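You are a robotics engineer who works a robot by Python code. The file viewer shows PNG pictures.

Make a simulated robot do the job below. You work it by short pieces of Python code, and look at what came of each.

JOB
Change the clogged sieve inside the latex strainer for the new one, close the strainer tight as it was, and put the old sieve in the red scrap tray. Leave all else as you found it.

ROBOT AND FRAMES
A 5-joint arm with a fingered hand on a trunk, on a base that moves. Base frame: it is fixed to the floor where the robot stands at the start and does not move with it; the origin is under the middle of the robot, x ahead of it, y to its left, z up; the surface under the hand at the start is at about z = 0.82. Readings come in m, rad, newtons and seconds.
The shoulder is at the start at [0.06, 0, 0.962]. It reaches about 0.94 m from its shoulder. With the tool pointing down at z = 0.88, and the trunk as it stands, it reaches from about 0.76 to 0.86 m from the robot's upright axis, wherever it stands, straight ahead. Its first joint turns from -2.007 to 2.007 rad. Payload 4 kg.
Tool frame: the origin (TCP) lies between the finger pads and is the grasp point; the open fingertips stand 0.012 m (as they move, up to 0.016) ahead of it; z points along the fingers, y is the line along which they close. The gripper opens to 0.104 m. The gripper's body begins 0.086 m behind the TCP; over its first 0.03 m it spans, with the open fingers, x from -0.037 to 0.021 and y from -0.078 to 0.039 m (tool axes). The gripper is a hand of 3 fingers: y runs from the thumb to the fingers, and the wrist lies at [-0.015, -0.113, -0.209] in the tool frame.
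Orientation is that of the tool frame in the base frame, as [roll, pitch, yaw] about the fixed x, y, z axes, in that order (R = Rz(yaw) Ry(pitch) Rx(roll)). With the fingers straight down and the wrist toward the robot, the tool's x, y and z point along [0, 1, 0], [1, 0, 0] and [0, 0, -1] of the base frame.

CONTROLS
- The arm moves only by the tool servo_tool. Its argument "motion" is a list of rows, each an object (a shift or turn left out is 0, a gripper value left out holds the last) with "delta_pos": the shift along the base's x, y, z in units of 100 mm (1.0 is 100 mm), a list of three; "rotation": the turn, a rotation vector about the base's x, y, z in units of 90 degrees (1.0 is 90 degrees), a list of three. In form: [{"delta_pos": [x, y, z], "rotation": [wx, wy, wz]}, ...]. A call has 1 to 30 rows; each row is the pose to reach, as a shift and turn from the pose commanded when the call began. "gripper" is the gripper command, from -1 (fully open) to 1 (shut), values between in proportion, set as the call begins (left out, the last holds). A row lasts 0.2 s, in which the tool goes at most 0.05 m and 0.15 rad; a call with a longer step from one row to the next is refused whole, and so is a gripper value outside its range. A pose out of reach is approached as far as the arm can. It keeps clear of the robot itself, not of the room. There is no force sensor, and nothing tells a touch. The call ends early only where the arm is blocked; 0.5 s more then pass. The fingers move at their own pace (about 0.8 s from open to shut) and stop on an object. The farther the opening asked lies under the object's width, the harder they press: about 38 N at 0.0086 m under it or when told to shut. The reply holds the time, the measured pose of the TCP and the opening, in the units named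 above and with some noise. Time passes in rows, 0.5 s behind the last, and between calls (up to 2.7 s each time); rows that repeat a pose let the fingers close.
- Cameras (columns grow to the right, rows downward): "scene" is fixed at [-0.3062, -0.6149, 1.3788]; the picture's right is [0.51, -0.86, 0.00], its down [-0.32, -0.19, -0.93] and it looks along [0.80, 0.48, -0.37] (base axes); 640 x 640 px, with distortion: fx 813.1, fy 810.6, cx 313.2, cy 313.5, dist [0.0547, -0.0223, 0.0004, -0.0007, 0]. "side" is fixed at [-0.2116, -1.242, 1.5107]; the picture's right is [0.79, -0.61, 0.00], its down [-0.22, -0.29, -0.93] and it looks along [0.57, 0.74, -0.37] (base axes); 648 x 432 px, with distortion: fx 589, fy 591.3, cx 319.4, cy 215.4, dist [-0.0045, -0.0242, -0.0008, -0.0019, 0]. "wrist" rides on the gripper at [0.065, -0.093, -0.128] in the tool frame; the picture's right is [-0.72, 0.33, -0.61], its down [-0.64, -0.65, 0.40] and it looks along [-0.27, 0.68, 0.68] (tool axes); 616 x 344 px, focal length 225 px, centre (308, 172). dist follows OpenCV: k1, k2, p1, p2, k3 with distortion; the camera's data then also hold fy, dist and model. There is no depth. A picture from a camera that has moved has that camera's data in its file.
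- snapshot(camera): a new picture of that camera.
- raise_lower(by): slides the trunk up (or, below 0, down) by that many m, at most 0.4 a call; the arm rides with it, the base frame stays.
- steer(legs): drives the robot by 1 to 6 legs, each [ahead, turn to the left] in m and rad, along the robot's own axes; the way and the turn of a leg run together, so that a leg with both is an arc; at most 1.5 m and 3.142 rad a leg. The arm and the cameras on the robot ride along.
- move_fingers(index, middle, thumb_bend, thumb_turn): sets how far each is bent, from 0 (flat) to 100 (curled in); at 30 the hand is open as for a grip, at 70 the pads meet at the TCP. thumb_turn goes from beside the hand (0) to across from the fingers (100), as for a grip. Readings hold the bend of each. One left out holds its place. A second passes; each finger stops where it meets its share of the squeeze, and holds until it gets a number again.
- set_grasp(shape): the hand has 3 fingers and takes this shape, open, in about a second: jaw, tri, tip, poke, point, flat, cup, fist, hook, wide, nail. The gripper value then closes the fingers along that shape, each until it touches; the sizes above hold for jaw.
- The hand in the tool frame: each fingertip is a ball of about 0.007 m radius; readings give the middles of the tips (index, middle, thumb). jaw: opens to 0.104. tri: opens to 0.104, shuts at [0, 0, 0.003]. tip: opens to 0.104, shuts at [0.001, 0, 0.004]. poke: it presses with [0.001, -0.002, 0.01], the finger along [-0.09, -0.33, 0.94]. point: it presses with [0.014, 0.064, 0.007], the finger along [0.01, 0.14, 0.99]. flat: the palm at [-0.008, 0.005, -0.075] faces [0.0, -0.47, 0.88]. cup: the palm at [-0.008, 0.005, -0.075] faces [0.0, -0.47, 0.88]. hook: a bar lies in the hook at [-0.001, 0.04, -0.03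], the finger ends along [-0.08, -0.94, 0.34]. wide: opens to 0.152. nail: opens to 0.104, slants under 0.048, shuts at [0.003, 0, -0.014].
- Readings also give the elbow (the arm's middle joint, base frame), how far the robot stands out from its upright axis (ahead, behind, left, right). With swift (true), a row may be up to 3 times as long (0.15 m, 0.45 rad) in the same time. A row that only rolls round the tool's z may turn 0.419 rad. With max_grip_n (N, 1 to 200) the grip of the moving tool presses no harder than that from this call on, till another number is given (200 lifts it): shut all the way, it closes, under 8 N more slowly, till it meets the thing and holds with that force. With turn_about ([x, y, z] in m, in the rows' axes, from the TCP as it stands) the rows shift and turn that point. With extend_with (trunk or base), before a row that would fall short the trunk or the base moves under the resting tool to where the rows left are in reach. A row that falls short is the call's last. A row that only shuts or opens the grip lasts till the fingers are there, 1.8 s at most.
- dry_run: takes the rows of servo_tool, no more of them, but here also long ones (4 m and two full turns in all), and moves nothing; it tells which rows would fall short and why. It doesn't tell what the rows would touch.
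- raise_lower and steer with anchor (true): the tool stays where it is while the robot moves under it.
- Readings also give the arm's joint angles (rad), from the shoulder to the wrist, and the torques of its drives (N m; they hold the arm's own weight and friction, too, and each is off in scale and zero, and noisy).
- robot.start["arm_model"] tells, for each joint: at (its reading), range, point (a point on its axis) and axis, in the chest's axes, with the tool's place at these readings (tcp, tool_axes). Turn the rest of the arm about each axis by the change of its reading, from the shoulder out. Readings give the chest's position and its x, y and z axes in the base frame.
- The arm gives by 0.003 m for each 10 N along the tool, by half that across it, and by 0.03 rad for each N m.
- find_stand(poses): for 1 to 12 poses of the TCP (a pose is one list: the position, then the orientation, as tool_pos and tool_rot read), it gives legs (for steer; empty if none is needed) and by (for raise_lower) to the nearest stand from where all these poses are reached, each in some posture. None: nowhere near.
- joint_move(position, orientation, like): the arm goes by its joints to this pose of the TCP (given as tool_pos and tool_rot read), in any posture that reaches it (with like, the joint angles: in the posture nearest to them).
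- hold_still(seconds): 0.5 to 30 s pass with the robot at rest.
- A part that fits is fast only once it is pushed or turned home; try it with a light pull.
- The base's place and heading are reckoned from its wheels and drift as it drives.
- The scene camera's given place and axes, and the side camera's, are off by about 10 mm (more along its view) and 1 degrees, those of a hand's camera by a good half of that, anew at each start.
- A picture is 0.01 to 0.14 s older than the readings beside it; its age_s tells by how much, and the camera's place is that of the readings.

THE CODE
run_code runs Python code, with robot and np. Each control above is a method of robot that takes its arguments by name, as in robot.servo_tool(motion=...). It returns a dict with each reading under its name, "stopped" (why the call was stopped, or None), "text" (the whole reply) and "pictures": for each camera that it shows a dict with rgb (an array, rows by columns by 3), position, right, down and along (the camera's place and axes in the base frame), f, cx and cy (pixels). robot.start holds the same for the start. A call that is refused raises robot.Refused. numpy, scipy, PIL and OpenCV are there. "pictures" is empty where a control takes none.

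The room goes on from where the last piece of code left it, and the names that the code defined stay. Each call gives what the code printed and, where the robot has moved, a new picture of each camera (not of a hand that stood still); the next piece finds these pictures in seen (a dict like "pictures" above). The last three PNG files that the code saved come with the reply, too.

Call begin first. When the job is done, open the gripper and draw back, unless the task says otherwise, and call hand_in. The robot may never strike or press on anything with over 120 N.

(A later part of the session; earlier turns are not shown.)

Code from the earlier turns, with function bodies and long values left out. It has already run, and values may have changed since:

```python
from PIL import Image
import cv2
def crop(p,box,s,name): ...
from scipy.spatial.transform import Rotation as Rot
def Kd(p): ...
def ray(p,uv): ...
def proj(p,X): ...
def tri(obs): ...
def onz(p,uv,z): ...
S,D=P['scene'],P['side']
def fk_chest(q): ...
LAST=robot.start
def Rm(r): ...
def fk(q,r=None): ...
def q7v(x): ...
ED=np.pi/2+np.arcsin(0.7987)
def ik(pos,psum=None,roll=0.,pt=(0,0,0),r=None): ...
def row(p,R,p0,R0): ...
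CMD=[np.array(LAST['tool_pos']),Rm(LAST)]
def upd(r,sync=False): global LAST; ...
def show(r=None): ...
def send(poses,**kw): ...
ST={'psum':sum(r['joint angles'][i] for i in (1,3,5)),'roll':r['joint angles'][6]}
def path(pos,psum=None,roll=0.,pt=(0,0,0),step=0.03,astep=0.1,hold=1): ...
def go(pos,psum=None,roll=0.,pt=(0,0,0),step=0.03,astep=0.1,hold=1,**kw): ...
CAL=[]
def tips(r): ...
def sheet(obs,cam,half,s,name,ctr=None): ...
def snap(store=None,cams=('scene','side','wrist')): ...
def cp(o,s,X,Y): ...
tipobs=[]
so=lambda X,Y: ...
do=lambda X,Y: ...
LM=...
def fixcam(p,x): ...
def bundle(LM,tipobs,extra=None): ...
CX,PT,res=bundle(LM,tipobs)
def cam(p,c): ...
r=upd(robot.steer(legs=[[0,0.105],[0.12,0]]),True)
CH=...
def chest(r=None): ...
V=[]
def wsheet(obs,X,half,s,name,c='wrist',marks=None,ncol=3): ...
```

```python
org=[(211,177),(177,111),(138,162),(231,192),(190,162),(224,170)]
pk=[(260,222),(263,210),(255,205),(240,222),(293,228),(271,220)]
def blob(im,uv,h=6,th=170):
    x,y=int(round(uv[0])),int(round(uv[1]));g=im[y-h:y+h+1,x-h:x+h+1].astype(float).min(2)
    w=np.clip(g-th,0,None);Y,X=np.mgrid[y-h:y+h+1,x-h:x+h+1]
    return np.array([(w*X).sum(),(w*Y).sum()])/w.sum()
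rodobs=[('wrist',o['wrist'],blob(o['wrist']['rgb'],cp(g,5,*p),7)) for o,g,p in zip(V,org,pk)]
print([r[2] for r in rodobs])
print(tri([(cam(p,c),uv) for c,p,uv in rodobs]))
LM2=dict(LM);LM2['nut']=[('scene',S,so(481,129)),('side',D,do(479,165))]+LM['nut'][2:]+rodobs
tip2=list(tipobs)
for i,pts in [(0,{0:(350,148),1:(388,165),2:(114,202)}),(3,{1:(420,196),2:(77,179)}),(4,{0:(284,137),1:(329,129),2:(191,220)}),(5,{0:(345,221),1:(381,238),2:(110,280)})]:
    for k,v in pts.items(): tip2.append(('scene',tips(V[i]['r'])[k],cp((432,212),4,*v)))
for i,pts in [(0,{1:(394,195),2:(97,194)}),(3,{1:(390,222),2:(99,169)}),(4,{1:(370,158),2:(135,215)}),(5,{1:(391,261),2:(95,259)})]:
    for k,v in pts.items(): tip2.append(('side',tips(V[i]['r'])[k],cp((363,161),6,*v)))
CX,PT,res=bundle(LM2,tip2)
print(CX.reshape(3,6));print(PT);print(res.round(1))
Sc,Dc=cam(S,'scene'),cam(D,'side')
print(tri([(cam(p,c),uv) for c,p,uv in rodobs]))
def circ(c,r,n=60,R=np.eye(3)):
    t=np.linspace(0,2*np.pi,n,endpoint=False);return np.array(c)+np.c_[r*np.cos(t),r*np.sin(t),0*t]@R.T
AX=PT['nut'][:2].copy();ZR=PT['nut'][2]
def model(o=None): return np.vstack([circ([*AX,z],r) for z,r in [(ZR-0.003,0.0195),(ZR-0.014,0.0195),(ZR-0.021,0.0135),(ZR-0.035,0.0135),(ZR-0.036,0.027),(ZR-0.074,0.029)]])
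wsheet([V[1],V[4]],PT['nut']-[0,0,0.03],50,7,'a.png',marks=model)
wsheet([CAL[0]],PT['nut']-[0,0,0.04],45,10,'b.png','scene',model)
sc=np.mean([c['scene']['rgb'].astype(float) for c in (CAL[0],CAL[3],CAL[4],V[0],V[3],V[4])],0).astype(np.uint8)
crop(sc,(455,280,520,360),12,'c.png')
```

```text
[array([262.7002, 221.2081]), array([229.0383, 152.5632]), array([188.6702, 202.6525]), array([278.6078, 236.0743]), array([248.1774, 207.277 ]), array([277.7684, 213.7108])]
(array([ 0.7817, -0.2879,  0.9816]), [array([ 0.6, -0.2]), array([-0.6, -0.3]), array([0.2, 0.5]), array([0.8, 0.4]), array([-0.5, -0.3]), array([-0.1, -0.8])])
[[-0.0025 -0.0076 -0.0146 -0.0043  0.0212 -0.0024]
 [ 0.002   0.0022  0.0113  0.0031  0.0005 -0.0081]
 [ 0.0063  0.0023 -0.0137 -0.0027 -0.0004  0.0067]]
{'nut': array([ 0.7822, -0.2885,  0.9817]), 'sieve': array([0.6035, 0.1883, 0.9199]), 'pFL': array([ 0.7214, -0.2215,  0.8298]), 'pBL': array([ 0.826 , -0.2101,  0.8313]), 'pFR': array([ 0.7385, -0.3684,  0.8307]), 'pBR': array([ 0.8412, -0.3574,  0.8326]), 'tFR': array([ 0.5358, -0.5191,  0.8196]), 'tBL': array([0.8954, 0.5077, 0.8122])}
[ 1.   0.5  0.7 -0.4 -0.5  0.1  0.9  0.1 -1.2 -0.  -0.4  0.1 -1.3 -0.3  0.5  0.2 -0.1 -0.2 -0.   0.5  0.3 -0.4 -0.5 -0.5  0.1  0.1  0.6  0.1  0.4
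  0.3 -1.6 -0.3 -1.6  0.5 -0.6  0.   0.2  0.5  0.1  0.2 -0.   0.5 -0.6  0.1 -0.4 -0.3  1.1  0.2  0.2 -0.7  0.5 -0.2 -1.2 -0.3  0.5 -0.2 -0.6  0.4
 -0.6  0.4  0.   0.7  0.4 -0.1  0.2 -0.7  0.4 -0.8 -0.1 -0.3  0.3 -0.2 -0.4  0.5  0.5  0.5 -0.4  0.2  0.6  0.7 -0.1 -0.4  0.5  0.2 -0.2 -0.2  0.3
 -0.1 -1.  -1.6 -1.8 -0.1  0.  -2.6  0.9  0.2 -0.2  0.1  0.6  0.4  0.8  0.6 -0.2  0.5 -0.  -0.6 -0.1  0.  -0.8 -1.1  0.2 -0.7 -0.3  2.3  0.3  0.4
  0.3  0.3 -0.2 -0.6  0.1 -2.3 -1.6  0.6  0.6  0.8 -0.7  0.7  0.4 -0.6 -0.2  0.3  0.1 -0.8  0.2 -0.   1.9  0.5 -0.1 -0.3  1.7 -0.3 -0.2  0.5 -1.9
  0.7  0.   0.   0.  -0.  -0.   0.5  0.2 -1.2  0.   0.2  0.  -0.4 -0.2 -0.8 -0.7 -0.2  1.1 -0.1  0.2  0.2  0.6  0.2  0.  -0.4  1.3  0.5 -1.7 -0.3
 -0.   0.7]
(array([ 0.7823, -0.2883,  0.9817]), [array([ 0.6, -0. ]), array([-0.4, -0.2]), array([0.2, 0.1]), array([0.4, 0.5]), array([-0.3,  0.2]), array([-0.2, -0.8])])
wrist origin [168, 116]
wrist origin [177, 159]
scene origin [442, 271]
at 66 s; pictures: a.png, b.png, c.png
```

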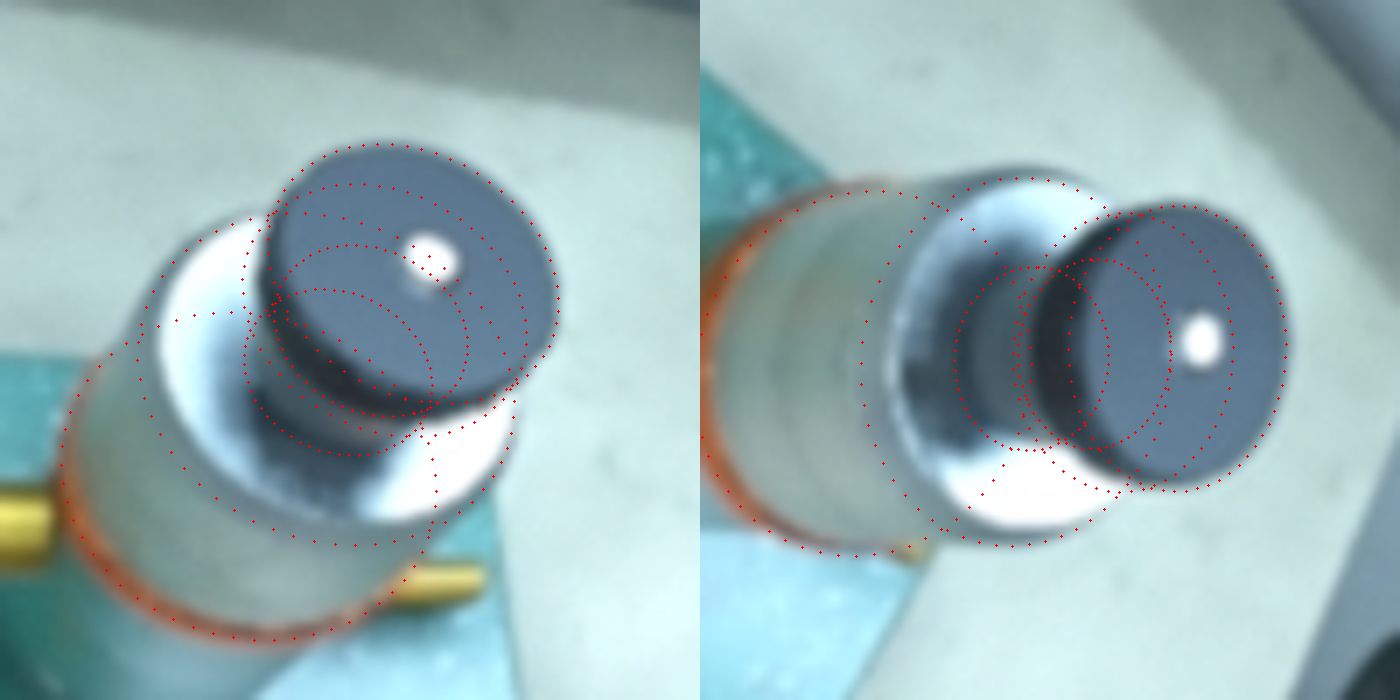

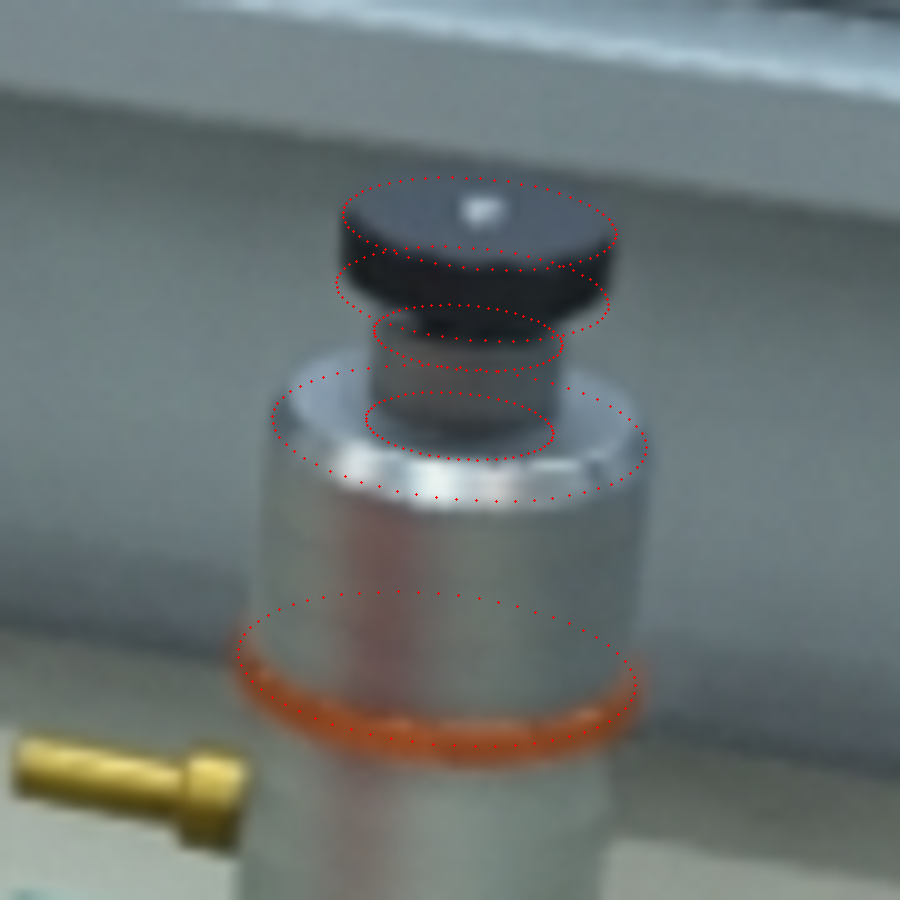

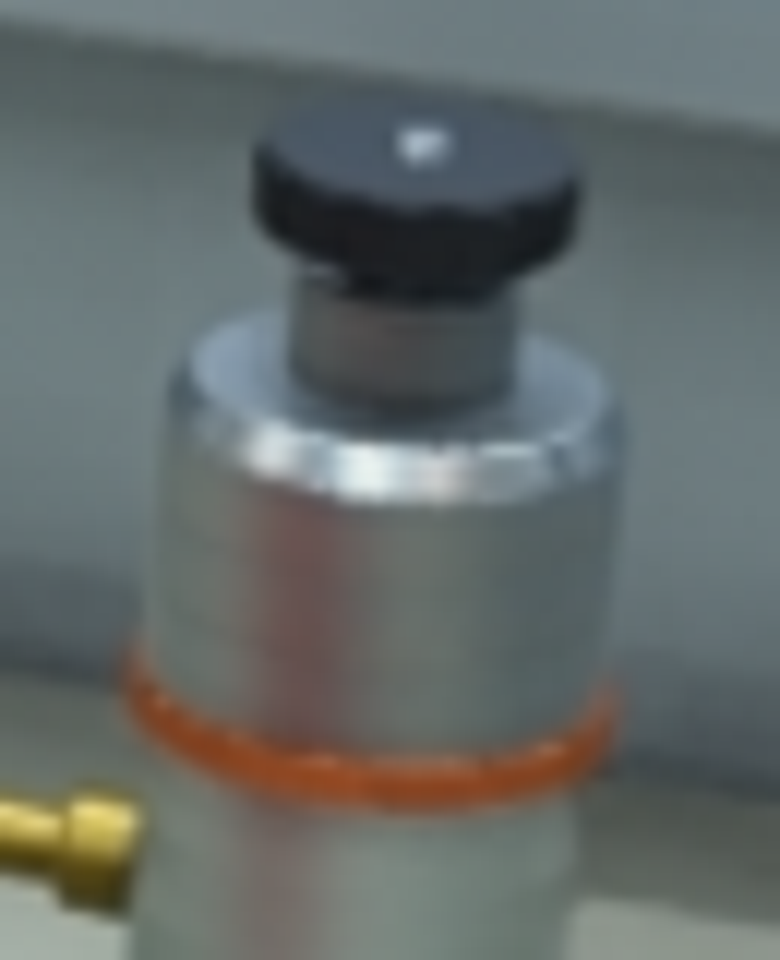

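```python
go((0.75,-0.29,1.1));go((0.45,-0.42,1.12))
def grip(g,n=3,**kw): return send([(CMD[0].copy(),CMD[1].copy())]*n,gripper=float(g),**kw)
def gv(w): return 1-2*w/0.104
ims=[];ims2=[]
for sh in ('tip','tri','jaw'):
    upd(robot.set_grasp(shape=sh))
    for w in (0.06,0.038,0.028):
        r=grip(gv(w),5);print(sh,w,r['opening'],r['fingertips'],r['bend'])
        if w==0.038:
            o=snap();k=np.round(proj(Sc,LAST['tool_pos'])[0]).astype(int)
            ims.append(o['scene']['rgb'][k[1]-110:k[1]+30,k[0]-60:k[0]+60]);ims2.append(o['wrist']['rgb'][120:300,230:410])
crop(np.hstack(ims),(0,0,360,140),4,'a.png');crop(np.hstack(ims2),(0,0,540,180),3,'b.png')
```

```text
tip 0.06 0.0584 [[-0.0003, 0.0364, 0.0044], [-0.009, -0.0042, -0.0468], [-0.0009, -0.0378, 0.0024]] [47.0, 93.0, 48.0, 100.0]
tip 0.038 0.0368 [[-0.0008, 0.0259, 0.0034], [-0.009, -0.0042, -0.0468], [0.0011, -0.027, 0.0027]] [55.0, 93.0, 55.0, 100.0]
tip 0.028 0.0291 [[-0.0001, 0.0205, 0.0026], [-0.009, -0.0042, -0.0468], [-0.0002, -0.0223, 0.0031]] [60.0, 93.0, 60.0, 100.0]
tri 0.06 0.06 [[0.0085, 0.0377, 0.0035], [-0.0082, 0.037, 0.0041], [-0.0001, -0.0381, 0.0034]] [47.0, 47.0, 47.0, 100.0]
tri 0.038 0.036 [[0.009, 0.026, 0.0042], [-0.0086, 0.0262, 0.0049], [-0.0009, -0.0266, 0.0029]] [55.0, 56.0, 56.0, 100.0]
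tri 0.028 0.0279 [[0.0081, 0.0201, 0.0043], [-0.0091, 0.0215, 0.0032], [-0.0001, -0.0217, 0.0025]] [60.0, 59.0, 59.0, 100.0]
jaw 0.06 0.0596 [[0.0066, 0.0366, 0.0039], [-0.0111, 0.038, 0.0031], [0.0003, -0.0383, 0.0029]] [47.0, 47.0, 47.0, 100.0]
jaw 0.038 0.0374 [[0.0061, 0.0258, 0.0043], [-0.0111, 0.0257, 0.0043], [-0.0003, -0.0277, 0.0021]] [55.0, 55.0, 56.0, 100.0]
jaw 0.028 0.0288 [[0.0061, 0.0214, 0.0038], [-0.0107, 0.0222, 0.0032], [-0.0001, -0.0219, 0.0027]] [60.0, 59.0, 59.0, 100.0]
at 89 s; pictures: scene, wrist, side, a.png, b.png
```

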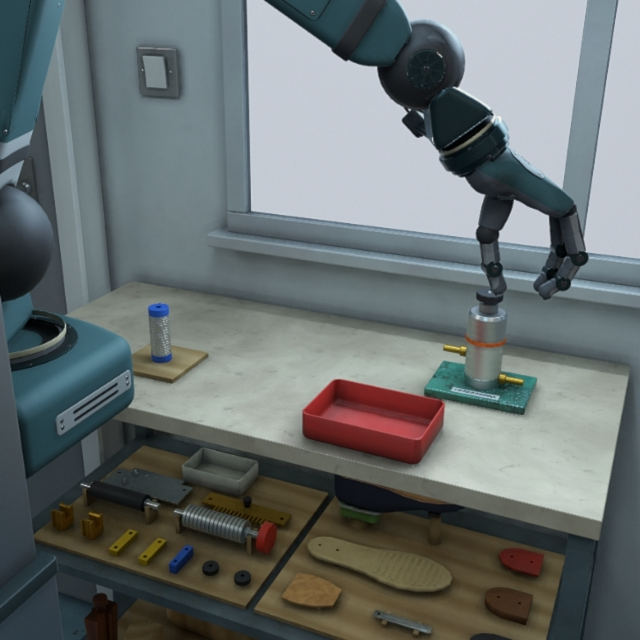

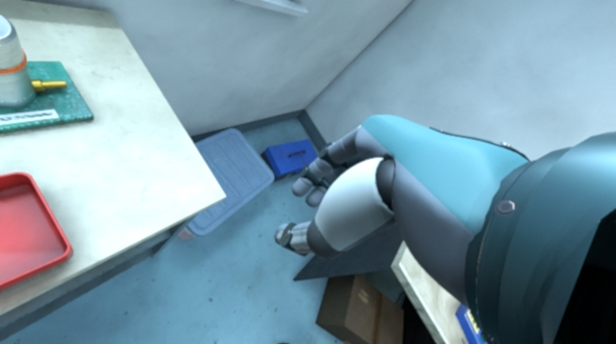

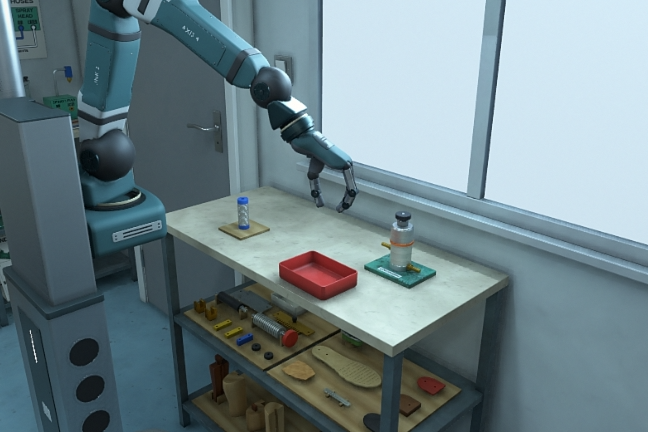

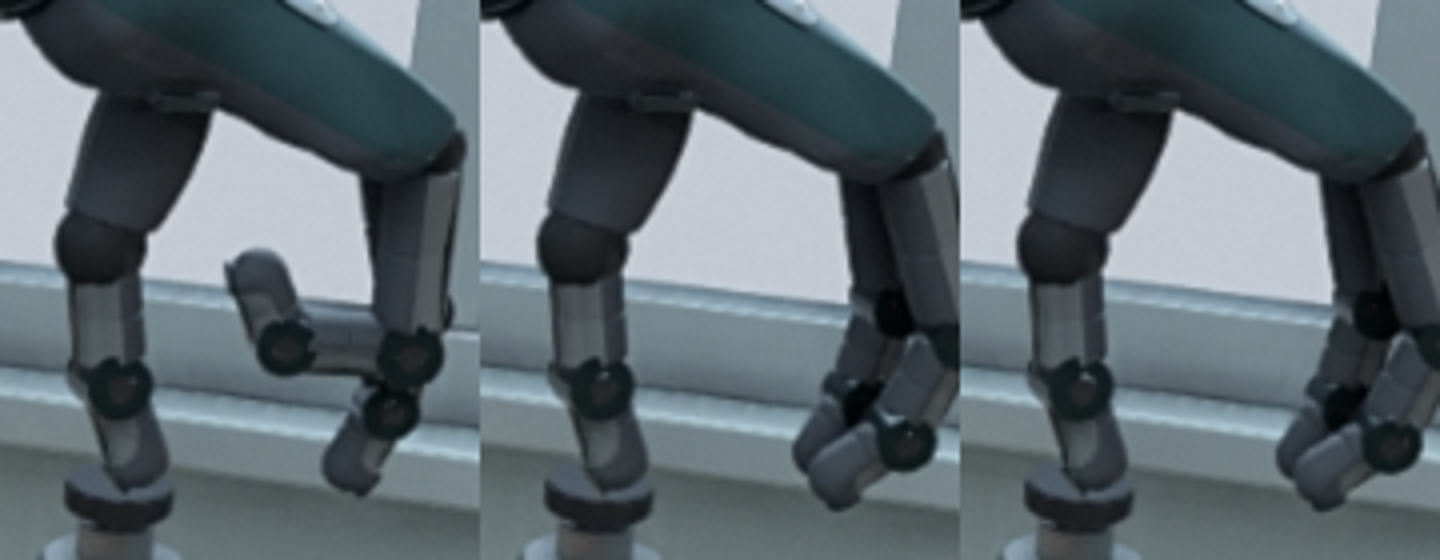

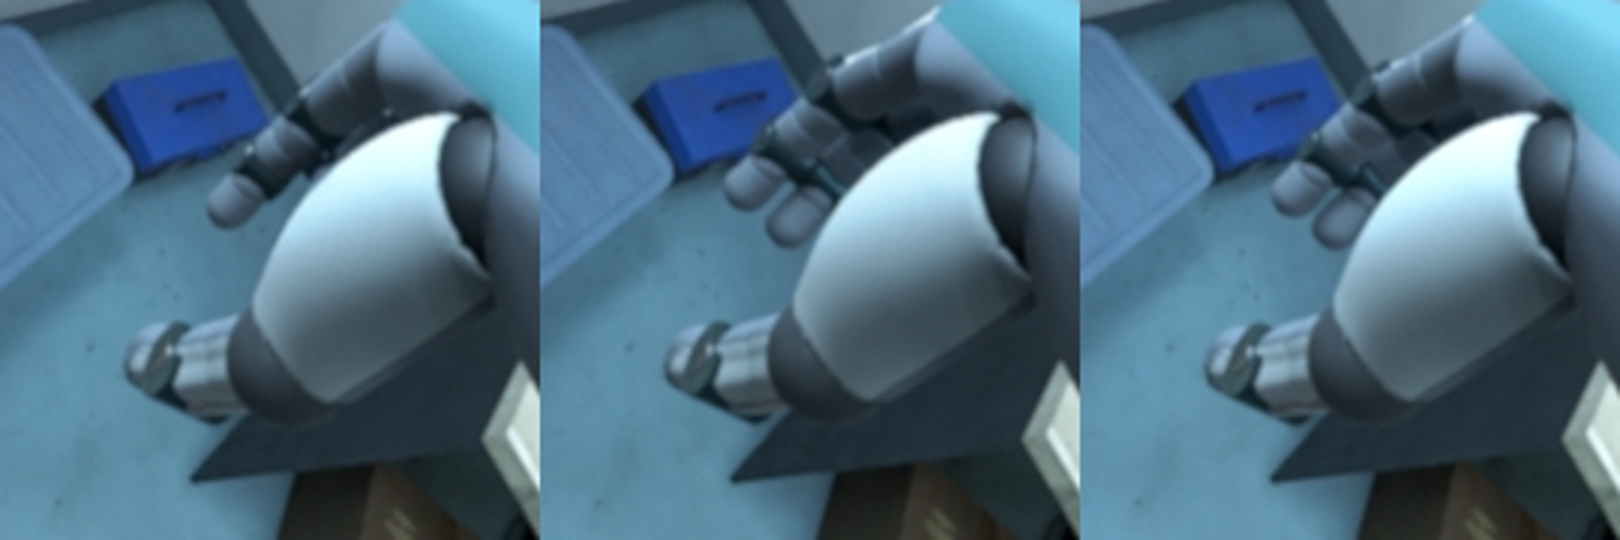

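```python
upd(robot.set_grasp(shape='tip'));grip(gv(0.062),4)
PV=np.array([0,-0.0005,0.003])
def psum_of(ro): return np.pi/2+np.arctan(0.7987/0.6018*np.cos(ro))
def spose(c,ro,pt=None):
    q,e=ik(np.array(c,float),psum_of(ro),ro,PV if pt is None else pt);assert e<1e-3;return fk(q)
def swing(c,ro1,dro=0.08,hold=2,c1=None,**kw):
    ro0=ST['roll'];n=max(1,int(np.ceil(abs(ro1-ro0)/dro)));c=np.array(c,float);c1=c if c1 is None else np.array(c1,float)
    ps=[spose(c+(c1-c)*k/n,ro0+(ro1-ro0)*k/n) for k in range(1,n+1)]
    r=send(ps+[ps[-1]]*hold,**kw)
    if r['stopped']: ST['psum']=sum(r['joint angles'][i] for i in (1,3,5));ST['roll']=r['joint angles'][6]
    else: ST['psum']=psum_of(ro1);ST['roll']=ro1
    return r
AX=np.array([0.7823,-0.2883]);ZN=0.9738
go((0.7,-0.32,1.1));go((*AX,1.03),pt=PV);go((*AX,ZN),pt=PV,step=0.01,hold=3);show();o1=snap()
print(tips(LAST))
grip(1,8,max_grip_n=6);show();print(LAST['fingertips'],tips(LAST));o2=snap()
NC=np.array([*AX,ZN])
def views(obs,X=None,marks=None,hw=45,hs=35,hd=25):
    X=NC if X is None else X
    wsheet(obs,X,hw,450//hw//2*1 if False else max(1,round(230/hw)),'a.png','wrist',marks)
    wsheet(obs,X,hs,max(1,round(230/hs)),'b.png','scene',marks)
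    wsheet(obs,X,hd,max(1,round(230/hd)),'c.png','side',marks)
views([o1,o2],marks=lambda o:tips(o['r'])[[0,2]])
```

```text
t 97.0 stop None pos [0.7821, -0.2889, 0.9776] rot [3.141, -0.001, 1.074] open 0.0606 bend [46.0, 93.0, 48.0, 100.0] 
   q [0.6, 0.766, 0.0, 1.48, 0.0, 0.25, 0.003] tau [1.22, -19.28, 0.33, -6.92, 0.06, -0.39, 0.17] chest [0.1212, 0.0137, 1.1625] 
   err [-0.0006 -0.0004  0.0008] [ 0.0004 -0.0011 -0.0008]
[[ 0.8156 -0.3073  0.9731]
 [ 0.7745 -0.2952  1.024 ]
 [ 0.7483 -0.27    0.9743]]
t 99.8 stop None pos [0.7822, -0.2891, 0.9775] rot [3.141, -0.001, 1.074] open 0.0321 bend [58.0, 100.0, 57.0, 100.0] 
   q [0.6, 0.764, 0.0, 1.482, 0.0, 0.248, 0.003] tau [1.82, -18.53, 0.69, -5.71, 0.09, 0.19, 0.13] chest [0.1215, 0.0136, 1.1625] 
   err [-0.0005 -0.0006  0.0007] [ 0.0004 -0.0011 -0.0008]
[[0.0001, 0.0221, 0.0035], [-0.009, -0.0033, -0.0576], [-0.0004, -0.0253, 0.0026]] [[ 0.8017 -0.2995  0.974 ]
 [ 0.775  -0.2955  1.0351]
 [ 0.7598 -0.2774  0.9749]]
wrist origin [250, 166]
wrist origin [250, 166]
scene origin [454, 261]
scene origin [454, 261]
side origin [378, 191]
side origin [378, 191]
at 100 s; pictures: scene, wrist, side, a.png, b.png, c.png
```

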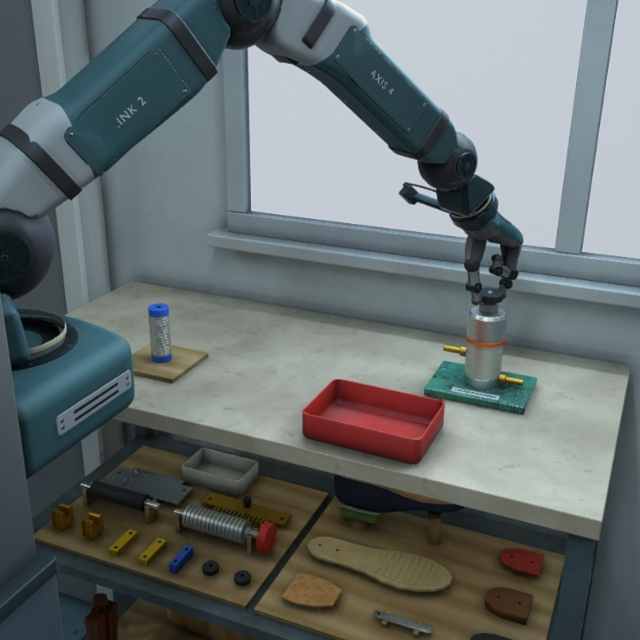

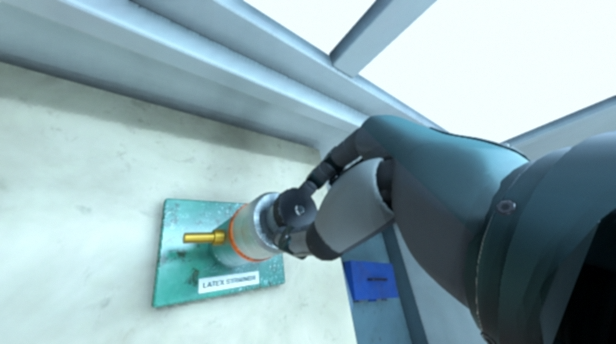

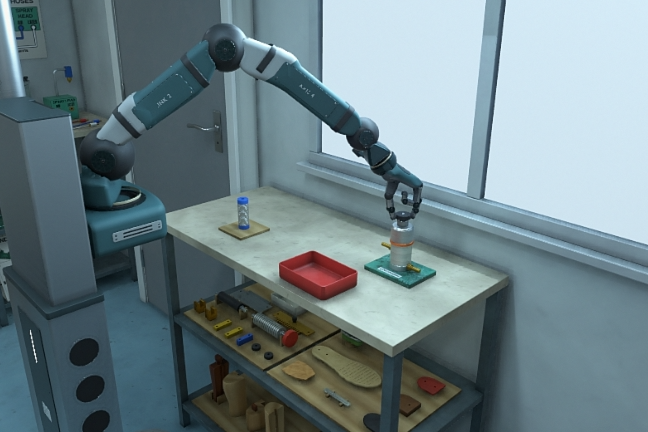

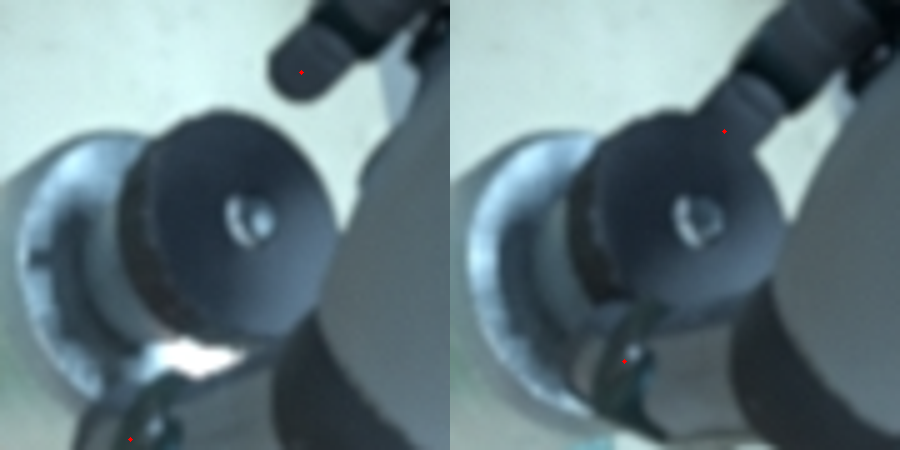

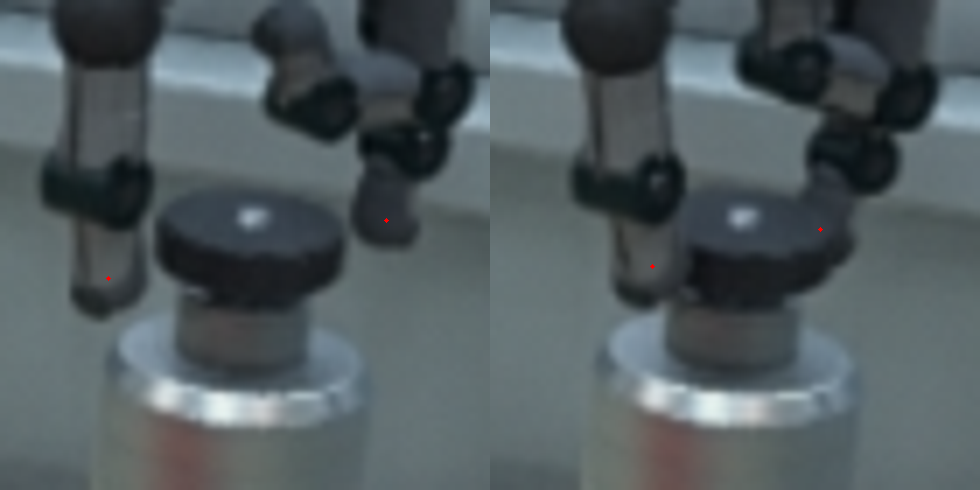

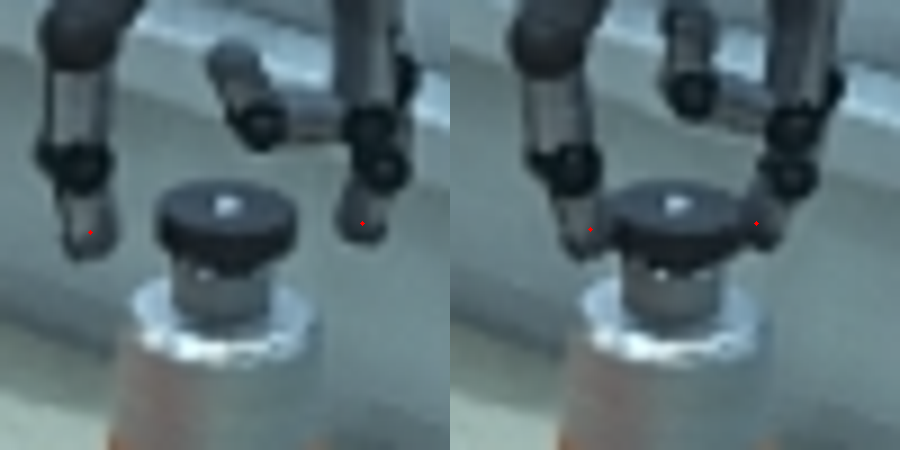

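```python
def mid(r=None):
    T=tips(r or LAST);return (T[0]+T[2])/2
def line(tag=''):
    r=LAST;print(tag,'roll %.3f/%.3f'%(ST['roll'],r['joint angles'][6]),'yaw %.3f'%np.arctan2(Rm(r)[1,1],Rm(r)[0,1]),'op',r['opening'],'mid',((mid()-NC)*1000).round(1),'tips',(np.array(r['fingertips'])[[0,2]]*1000).round(1).tolist(),'tau',np.array(r['joint torques'])[[0,1,3,5,6]])
grip(gv(0.052),3);swing(NC,0.4);line('open')
grip(1,4,max_grip_n=200);line('shut');O=[snap()]
for ro in (0.35,0.3,0.25,0.2,0.1,0.0,-0.15,-0.3,-0.45):
    swing(NC,ro,dro=0.04,hold=1);line()
    if ro in (0.0,-0.45): O.append(snap())
views(O)
```

```text
open roll 0.400/0.398 yaw -0.829 op 0.0528 mid [-0.9  0.4  2. ] tips [[0.2, 33.8, 3.6], [0.3, -33.8, 3.4]] tau [  1.75 -18.22  -7.04  -0.52   0.11]
shut roll 0.400/0.396 yaw -0.828 op 0.0276 mid [ 1.   2.7 -0. ] tips [[1.0, 21.9, 3.6], [0.8, -23.1, 2.9]] tau [  2.86 -19.06  -7.12  -0.54   0.14]
 roll 0.350/0.358 yaw -0.797 op 0.0275 mid [ 1.2  2.6 -0.3] tips [[1.0, 21.9, 3.6], [1.8, -22.7, 3.3]] tau [  4.18 -17.94  -6.93  -0.35   0.06]
 roll 0.300/0.305 yaw -0.753 op 0.0274 mid [ 1.   2.6 -0.7] tips [[0.1, 22.0, 3.9], [2.8, -23.2, 3.6]] tau [  3.29 -17.85  -6.46  -0.23  -0.01]
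 roll 0.250/0.257 yaw -0.711 op 0.0268 mid [-0.4  2.6  1.2] tips [[0.1, 22.0, 3.9], [3.4, -23.0, 1.9]] tau [  2.98 -19.47  -7.28  -0.56  -0.01]
 roll 0.200/0.202 yaw -0.668 op 0.0269 mid [-0.8  2.1  1.2] tips [[0.1, 22.0, 3.9], [3.4, -23.0, 1.9]] tau [  3.11 -19.39  -7.13  -0.69   0.  ]
 roll 0.100/0.106 yaw -0.587 op 0.0261 mid [-1.4  1.9  1. ] tips [[0.1, 22.0, 3.9], [2.1, -23.5, 2.4]] tau [  2.8  -20.68  -7.1   -0.72   0.  ]
 roll 0.000/0.000 yaw -0.496 op 0.0261 mid [-1.5  1.9  0.9] tips [[0.1, 22.0, 3.9], [2.1, -23.5, 2.4]] tau [  3.26 -18.83  -7.27  -0.56  -0.11]
 roll -0.150/-0.143 yaw -0.373 op 0.0261 mid [-1.1  1.   0.5] tips [[0.1, 22.0, 3.9], [-0.2, -23.2, 3.3]] tau [  2.81 -19.31  -7.42  -0.68   0.01]
 roll -0.300/-0.293 yaw -0.244 op 0.0262 mid [-0.2  2.4  1.3] tips [[0.1, 22.0, 3.9], [-0.2, -23.2, 3.3]] tau [  2.41 -18.57  -7.47  -0.59   0.04]
 roll -0.450/-0.443 yaw -0.119 op 0.0262 mid [-0.3  2.   1.3] tips [[0.1, 22.0, 3.9], [-0.2, -23.2, 3.3]] tau [  1.14 -19.21  -7.    -0.49  -0.05]
wrist origin [250, 167]
wrist origin [250, 164]
wrist origin [250, 165]
scene origin [454, 261]
scene origin [454, 261]
scene origin [454, 261]
side origin [378, 191]
side origin [378, 191]
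side origin [378, 191]
at 113 s; pictures: scene, wrist, side, a.png, b.png, c.png
```

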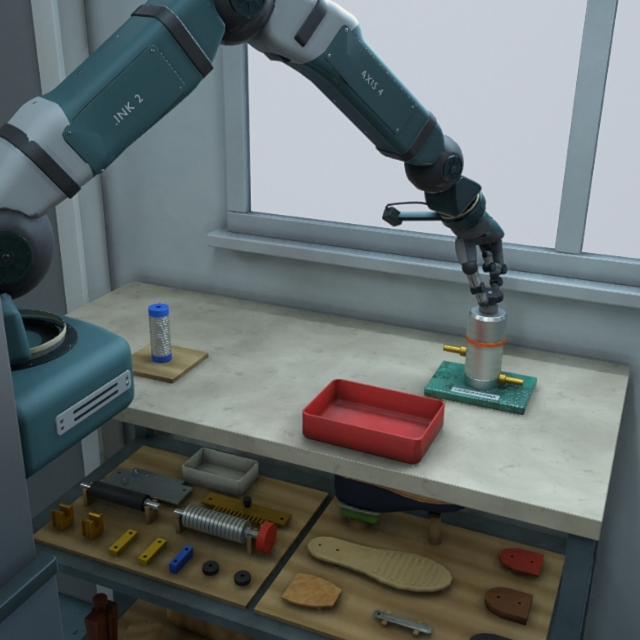

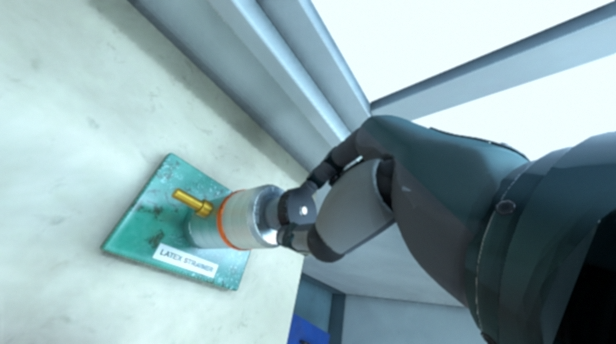

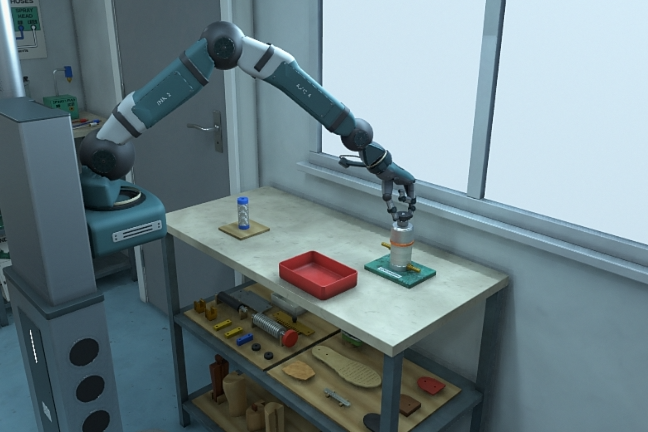

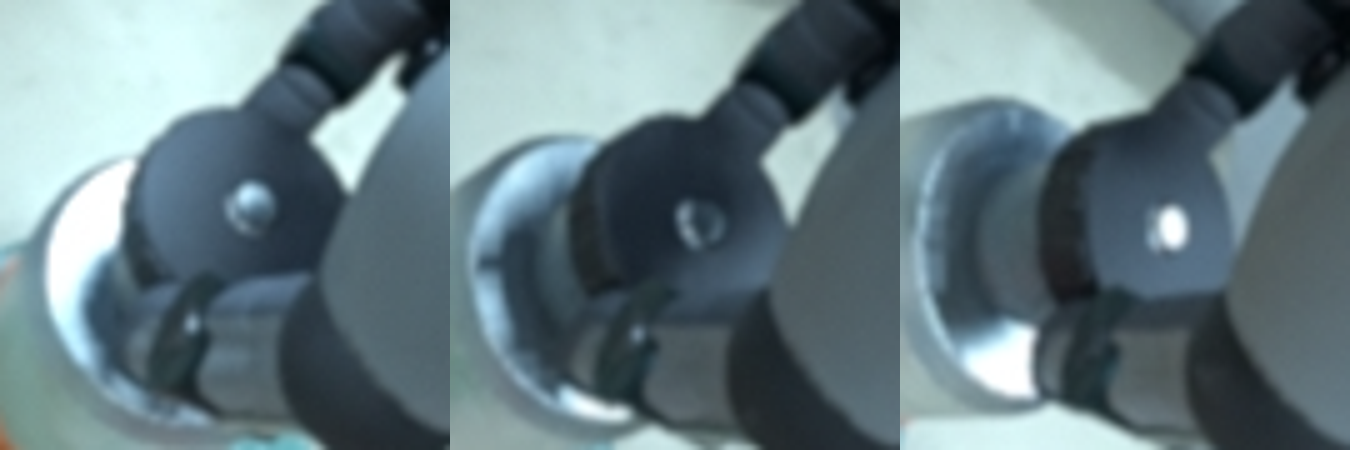

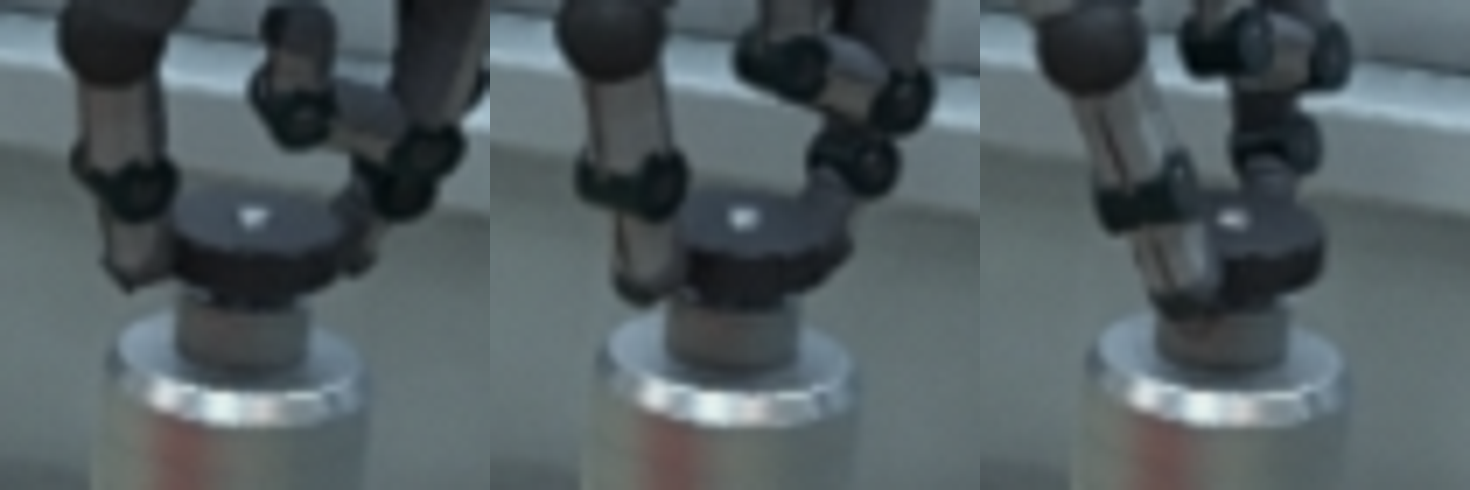

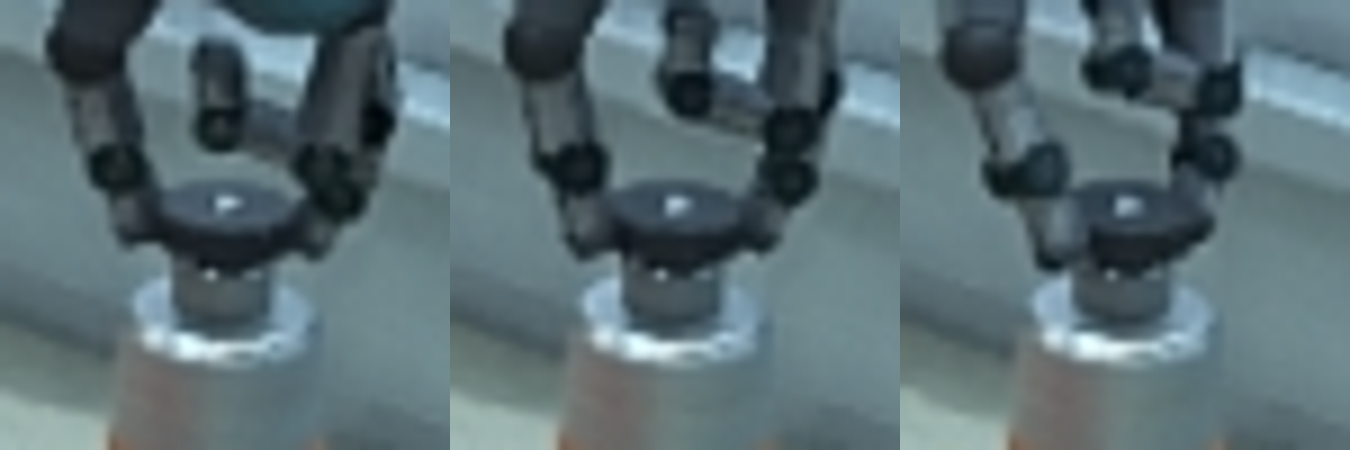

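```python
TURN=[0.71]
RO=0.6
SEQ=[]
def yawy(r=None):
    R=Rm(r or LAST);return np.arctan2(R[1,1],R[0,1])
def stroke(c,a,b,f=15,dz=0.,pic=True,dro=0.08):
    grip(gv(0.052),2);swing(c,a,dro=0.11,hold=1)
    if pic: snap(SEQ)
    grip(1,4,max_grip_n=f);line(' shut');y0=yawy()
    swing(c,b,dro=dro,hold=1,c1=np.array(c)+[0,0,dz]);line(' end ');TURN.append(yawy()-y0);print('  total deg',np.degrees(sum(TURN)).round(0))
NC=np.array([0.7820,-0.2875,ZN])
for k in range(3): stroke(NC,RO,-RO)
grip(gv(0.052),2);swing(NC,RO,dro=0.11,hold=1);snap(SEQ)
def views(obs,X=None,marks=None,hw=40,hs=25,hd=20,ncol=4):
    import io,contextlib
    X=NC if X is None else X
    with contextlib.redirect_stdout(io.StringIO()):
        wsheet(obs,X,hw,max(1,round(180/hw)),'a.png','wrist',marks,ncol)
        wsheet(obs,X,hs,max(1,round(180/hs)),'b.png','scene',marks,ncol)
        wsheet(obs,X,hd,max(1,round(180/hd)),'c.png','side',marks,ncol)
views(SEQ)
```

```text
shut roll 0.600/0.599 yaw -0.988 op 0.032 mid [-0.4 -0.6  0. ] tips [[-0.4, 24.8, 3.8], [-0.1, -21.5, 2.8]] tau [  2.07 -18.95  -7.42  -0.97   0.19]
 end  roll -0.600/-0.600 yaw 0.008 op 0.0315 mid [-2.2 -1.3  0.8] tips [[0.1, 23.1, 4.5], [-0.9, -22.0, 2.9]] tau [ -0.17 -20.15  -8.31  -1.01   0.28]
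  total deg 98.0
 shut roll 0.600/0.604 yaw -0.992 op 0.0326 mid [-0.6  0.5  0.4] tips [[-0.1, 23.4, 4.0], [-0.1, -21.8, 3.2]] tau [  2.38 -18.94  -7.34  -0.75   0.15]
 end  roll -0.600/-0.599 yaw 0.008 op 0.0324 mid [-1.   0.5 -0.8] tips [[0.3, 22.4, 4.3], [-0.1, -21.8, 3.2]] tau [ -1.07 -18.81  -7.3   -0.71   0.3 ]
  total deg 155.0
 shut roll 0.600/0.604 yaw -0.995 op 0.0329 mid [ 0.6  0.9 -0.1] tips [[-0.3, 23.0, 3.9], [1.1, -22.6, 3.6]] tau [  1.4  -18.58  -6.54  -0.42   0.14]
 end  roll -0.600/-0.600 yaw 0.010 op 0.0329 mid [-0.6 -0.3  0.5] tips [[-0.3, 23.0, 3.9], [-0.2, -22.9, 2.5]] tau [  0.72 -18.1   -5.87  -0.19   0.18]
  total deg 213.0
at 146 s; pictures: scene, wrist, side, a.png, b.png, c.png
```

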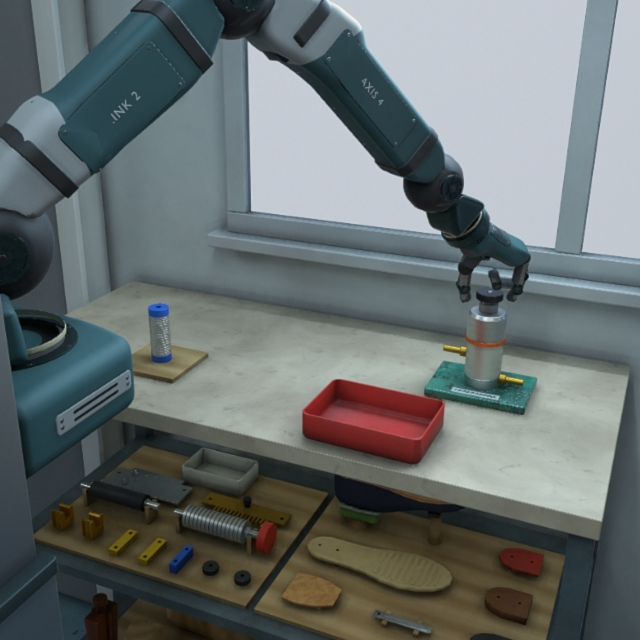

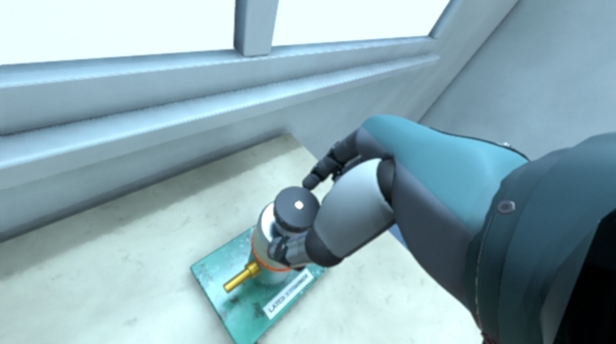

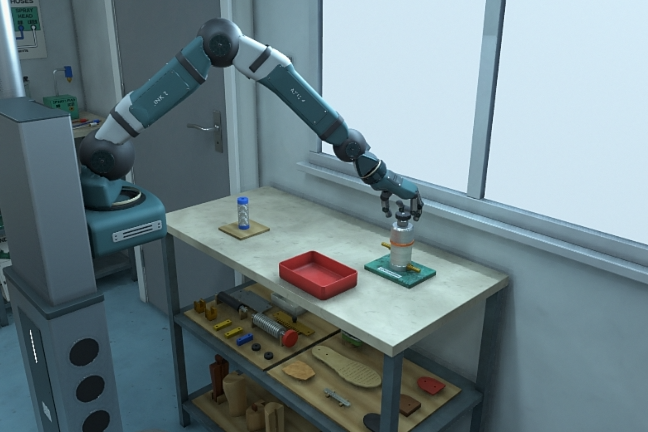

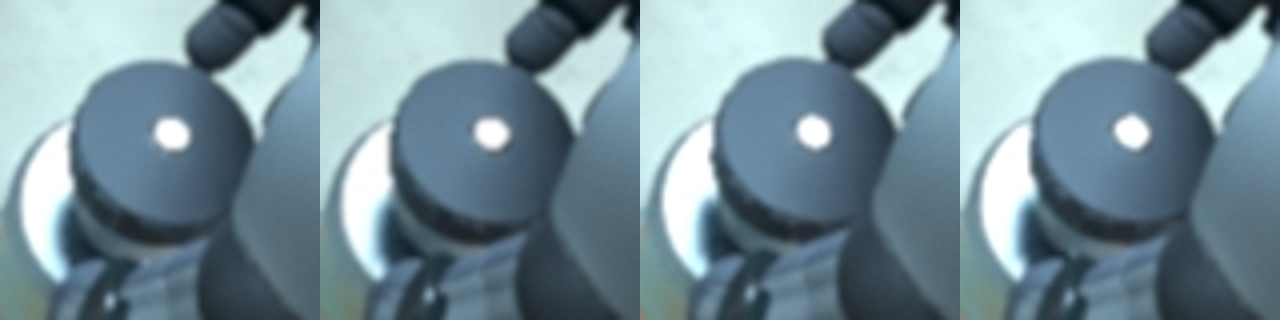

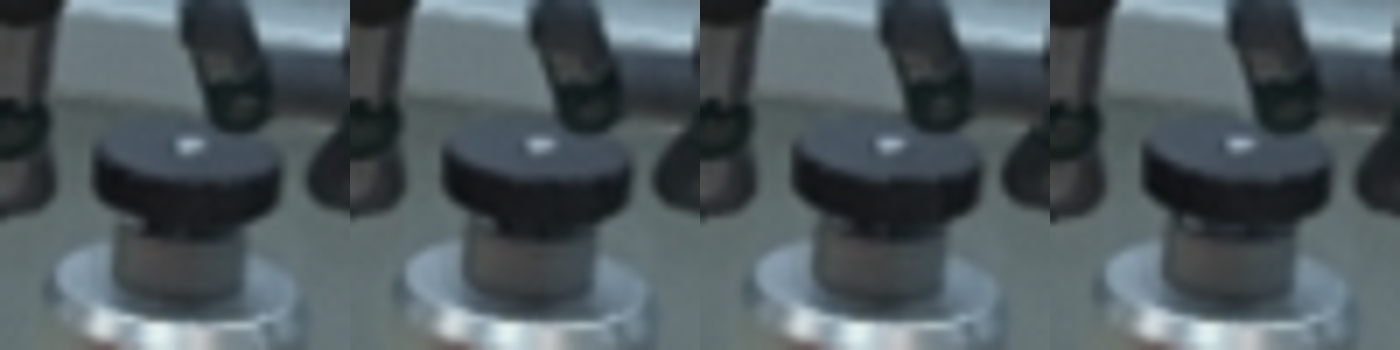

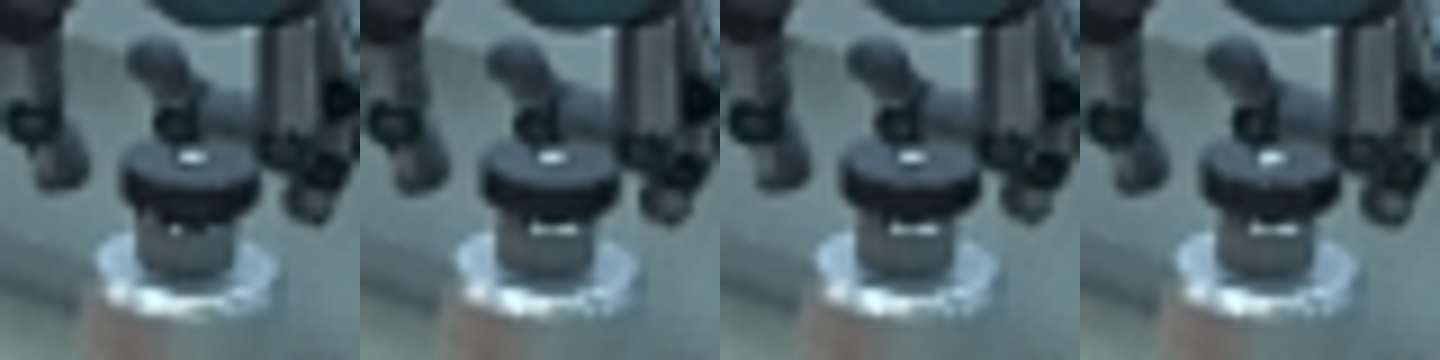

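```python
from scipy import ndimage as ndi
def gray(p): return (p['rgb'] if isinstance(p,dict) else p).astype(float).mean(2)
def shift_est(ref,im,box,dx=False):
    x0,y0,x1,y1=box;Y,X=np.mgrid[y0:y1,x0:x1].astype(float);a=ref[y0:y1,x0:x1]
    best=None
    for s in np.arange(-8,2,0.05):
        b=ndi.map_coordinates(im,[Y+s,X],order=1);A=np.c_[b.ravel(),np.ones(b.size)]
        e=np.linalg.lstsq(A,a.ravel(),rcond=None)[1][0]
        if best is None or e<best[0]: best=(e,s)
    return best[1]
REF=gray(sc)
mmpx=1/np.diff(proj(Sc,[NC,NC-[0,0,0.001]])[:,1])[0]
def nuth(o): return round(-shift_est(REF,gray(o['scene']),(478,294,497,301))*mmpx,2)
print(mmpx,[nuth(o) for o in [CAL[0],V[0]]+SEQ])
for k in range(6):
    h=nuth(SEQ[-1])/1000
    stroke(NC+[0,0,h+0.0003],RO,-RO,dz=0.0003,pic=False,f=12)
    grip(gv(0.052),2);swing(NC+[0,0,h],RO,dro=0.11,hold=1);snap(SEQ);print('height',nuth(SEQ[-1]))
views(SEQ[-8:])
```

```text
1.5697001715876344 [np.float64(0.0), np.float64(0.0), np.float64(0.39), np.float64(0.63), np.float64(0.78), np.float64(0.86)]
 shut roll 0.600/0.606 yaw -0.995 op 0.0313 mid [-0.7 -0.7  0.5] tips [[-1.1, 23.5, 4.0], [-0.1, -24.3, 3.2]] tau [  1.06 -17.94  -5.33  -0.26   0.12]
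 end  roll -0.600/-0.595 yaw 0.007 op 0.0303 mid [-1.4 -1.3  1.9] tips [[-1.1, 23.5, 4.0], [-0.1, -24.3, 3.2]] tau [  0.37 -18.11  -6.45  -0.34   0.1 ]
  total deg 270.0
height 1.02
 shut roll 0.600/0.604 yaw -0.992 op 0.0329 mid [ 0.4 -0.5  0.3] tips [[-0.2, 23.3, 4.2], [1.1, -23.8, 3.6]] tau [  1.44 -18.89  -5.98  -0.44   0.13]
 end  roll -0.600/-0.599 yaw 0.009 op 0.0313 mid [0.  0.5 1.5] tips [[-0.2, 23.3, 4.2], [0.1, -23.9, 3.1]] tau [  1.02 -19.3   -6.46  -0.34   0.09]
  total deg 327.0
height 1.26
 shut roll 0.600/0.604 yaw -0.993 op 0.0328 mid [ 0.3 -0.3  0.7] tips [[0.4, 23.1, 4.4], [-0.1, -24.9, 3.0]] tau [  1.17 -18.13  -5.74  -0.2    0.14]
 end  roll -0.600/-0.597 yaw 0.008 op 0.0319 mid [-2.1 -0.2  2.2] tips [[0.4, 23.1, 4.4], [-0.1, -24.9, 3.0]] tau [  1.05 -18.32  -5.44  -0.32   0.09]
  total deg 385.0
height 1.41
 shut roll 0.600/0.599 yaw -0.987 op 0.0314 mid [-0.9  0.5  1.4] tips [[-0.1, 22.6, 3.7], [-0.3, -24.3, 2.9]] tau [  0.63 -18.25  -6.14  -0.31   0.17]
 end  roll -0.600/-0.599 yaw 0.009 op 0.0309 mid [-0.9  1.3  2. ] tips [[-0.1, 22.6, 3.7], [-0.3, -24.3, 2.9]] tau [  0.58 -18.75  -5.55  -0.23   0.21]
  total deg 442.0
height 1.73
 shut roll 0.600/0.604 yaw -0.992 op 0.0309 mid [-1.2 -0.6  1.2] tips [[-0.1, 22.3, 4.2], [-0.4, -23.8, 2.5]] tau [  0.41 -18.69  -6.06  -0.31   0.18]
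 end  roll -0.600/-0.599 yaw 0.008 op 0.0309 mid [-1.4 -0.8  1.4] tips [[-0.1, 22.3, 4.2], [-1.5, -24.5, 3.0]] tau [  0.46 -18.88  -6.38  -0.1    0.19]
  total deg 499.0
height 1.81
 shut roll 0.600/0.600 yaw -0.992 op 0.0296 mid [-2.1 -0.3  1.5] tips [[-0.3, 22.7, 3.9], [0.4, -22.8, 2.8]] tau [  1.6  -17.81  -5.86  -0.24   0.04]
 end  roll -0.600/-0.599 yaw 0.008 op 0.0289 mid [-1.1  0.6  2.1] tips [[-1.0, 23.2, 4.9], [0.3, -25.0, 2.7]] tau [  0.24 -19.18  -6.96  -0.45   0.17]
  total deg 556.0
height 1.96
at 211 s; pictures: scene, wrist, side, a.png, b.png, c.png
```

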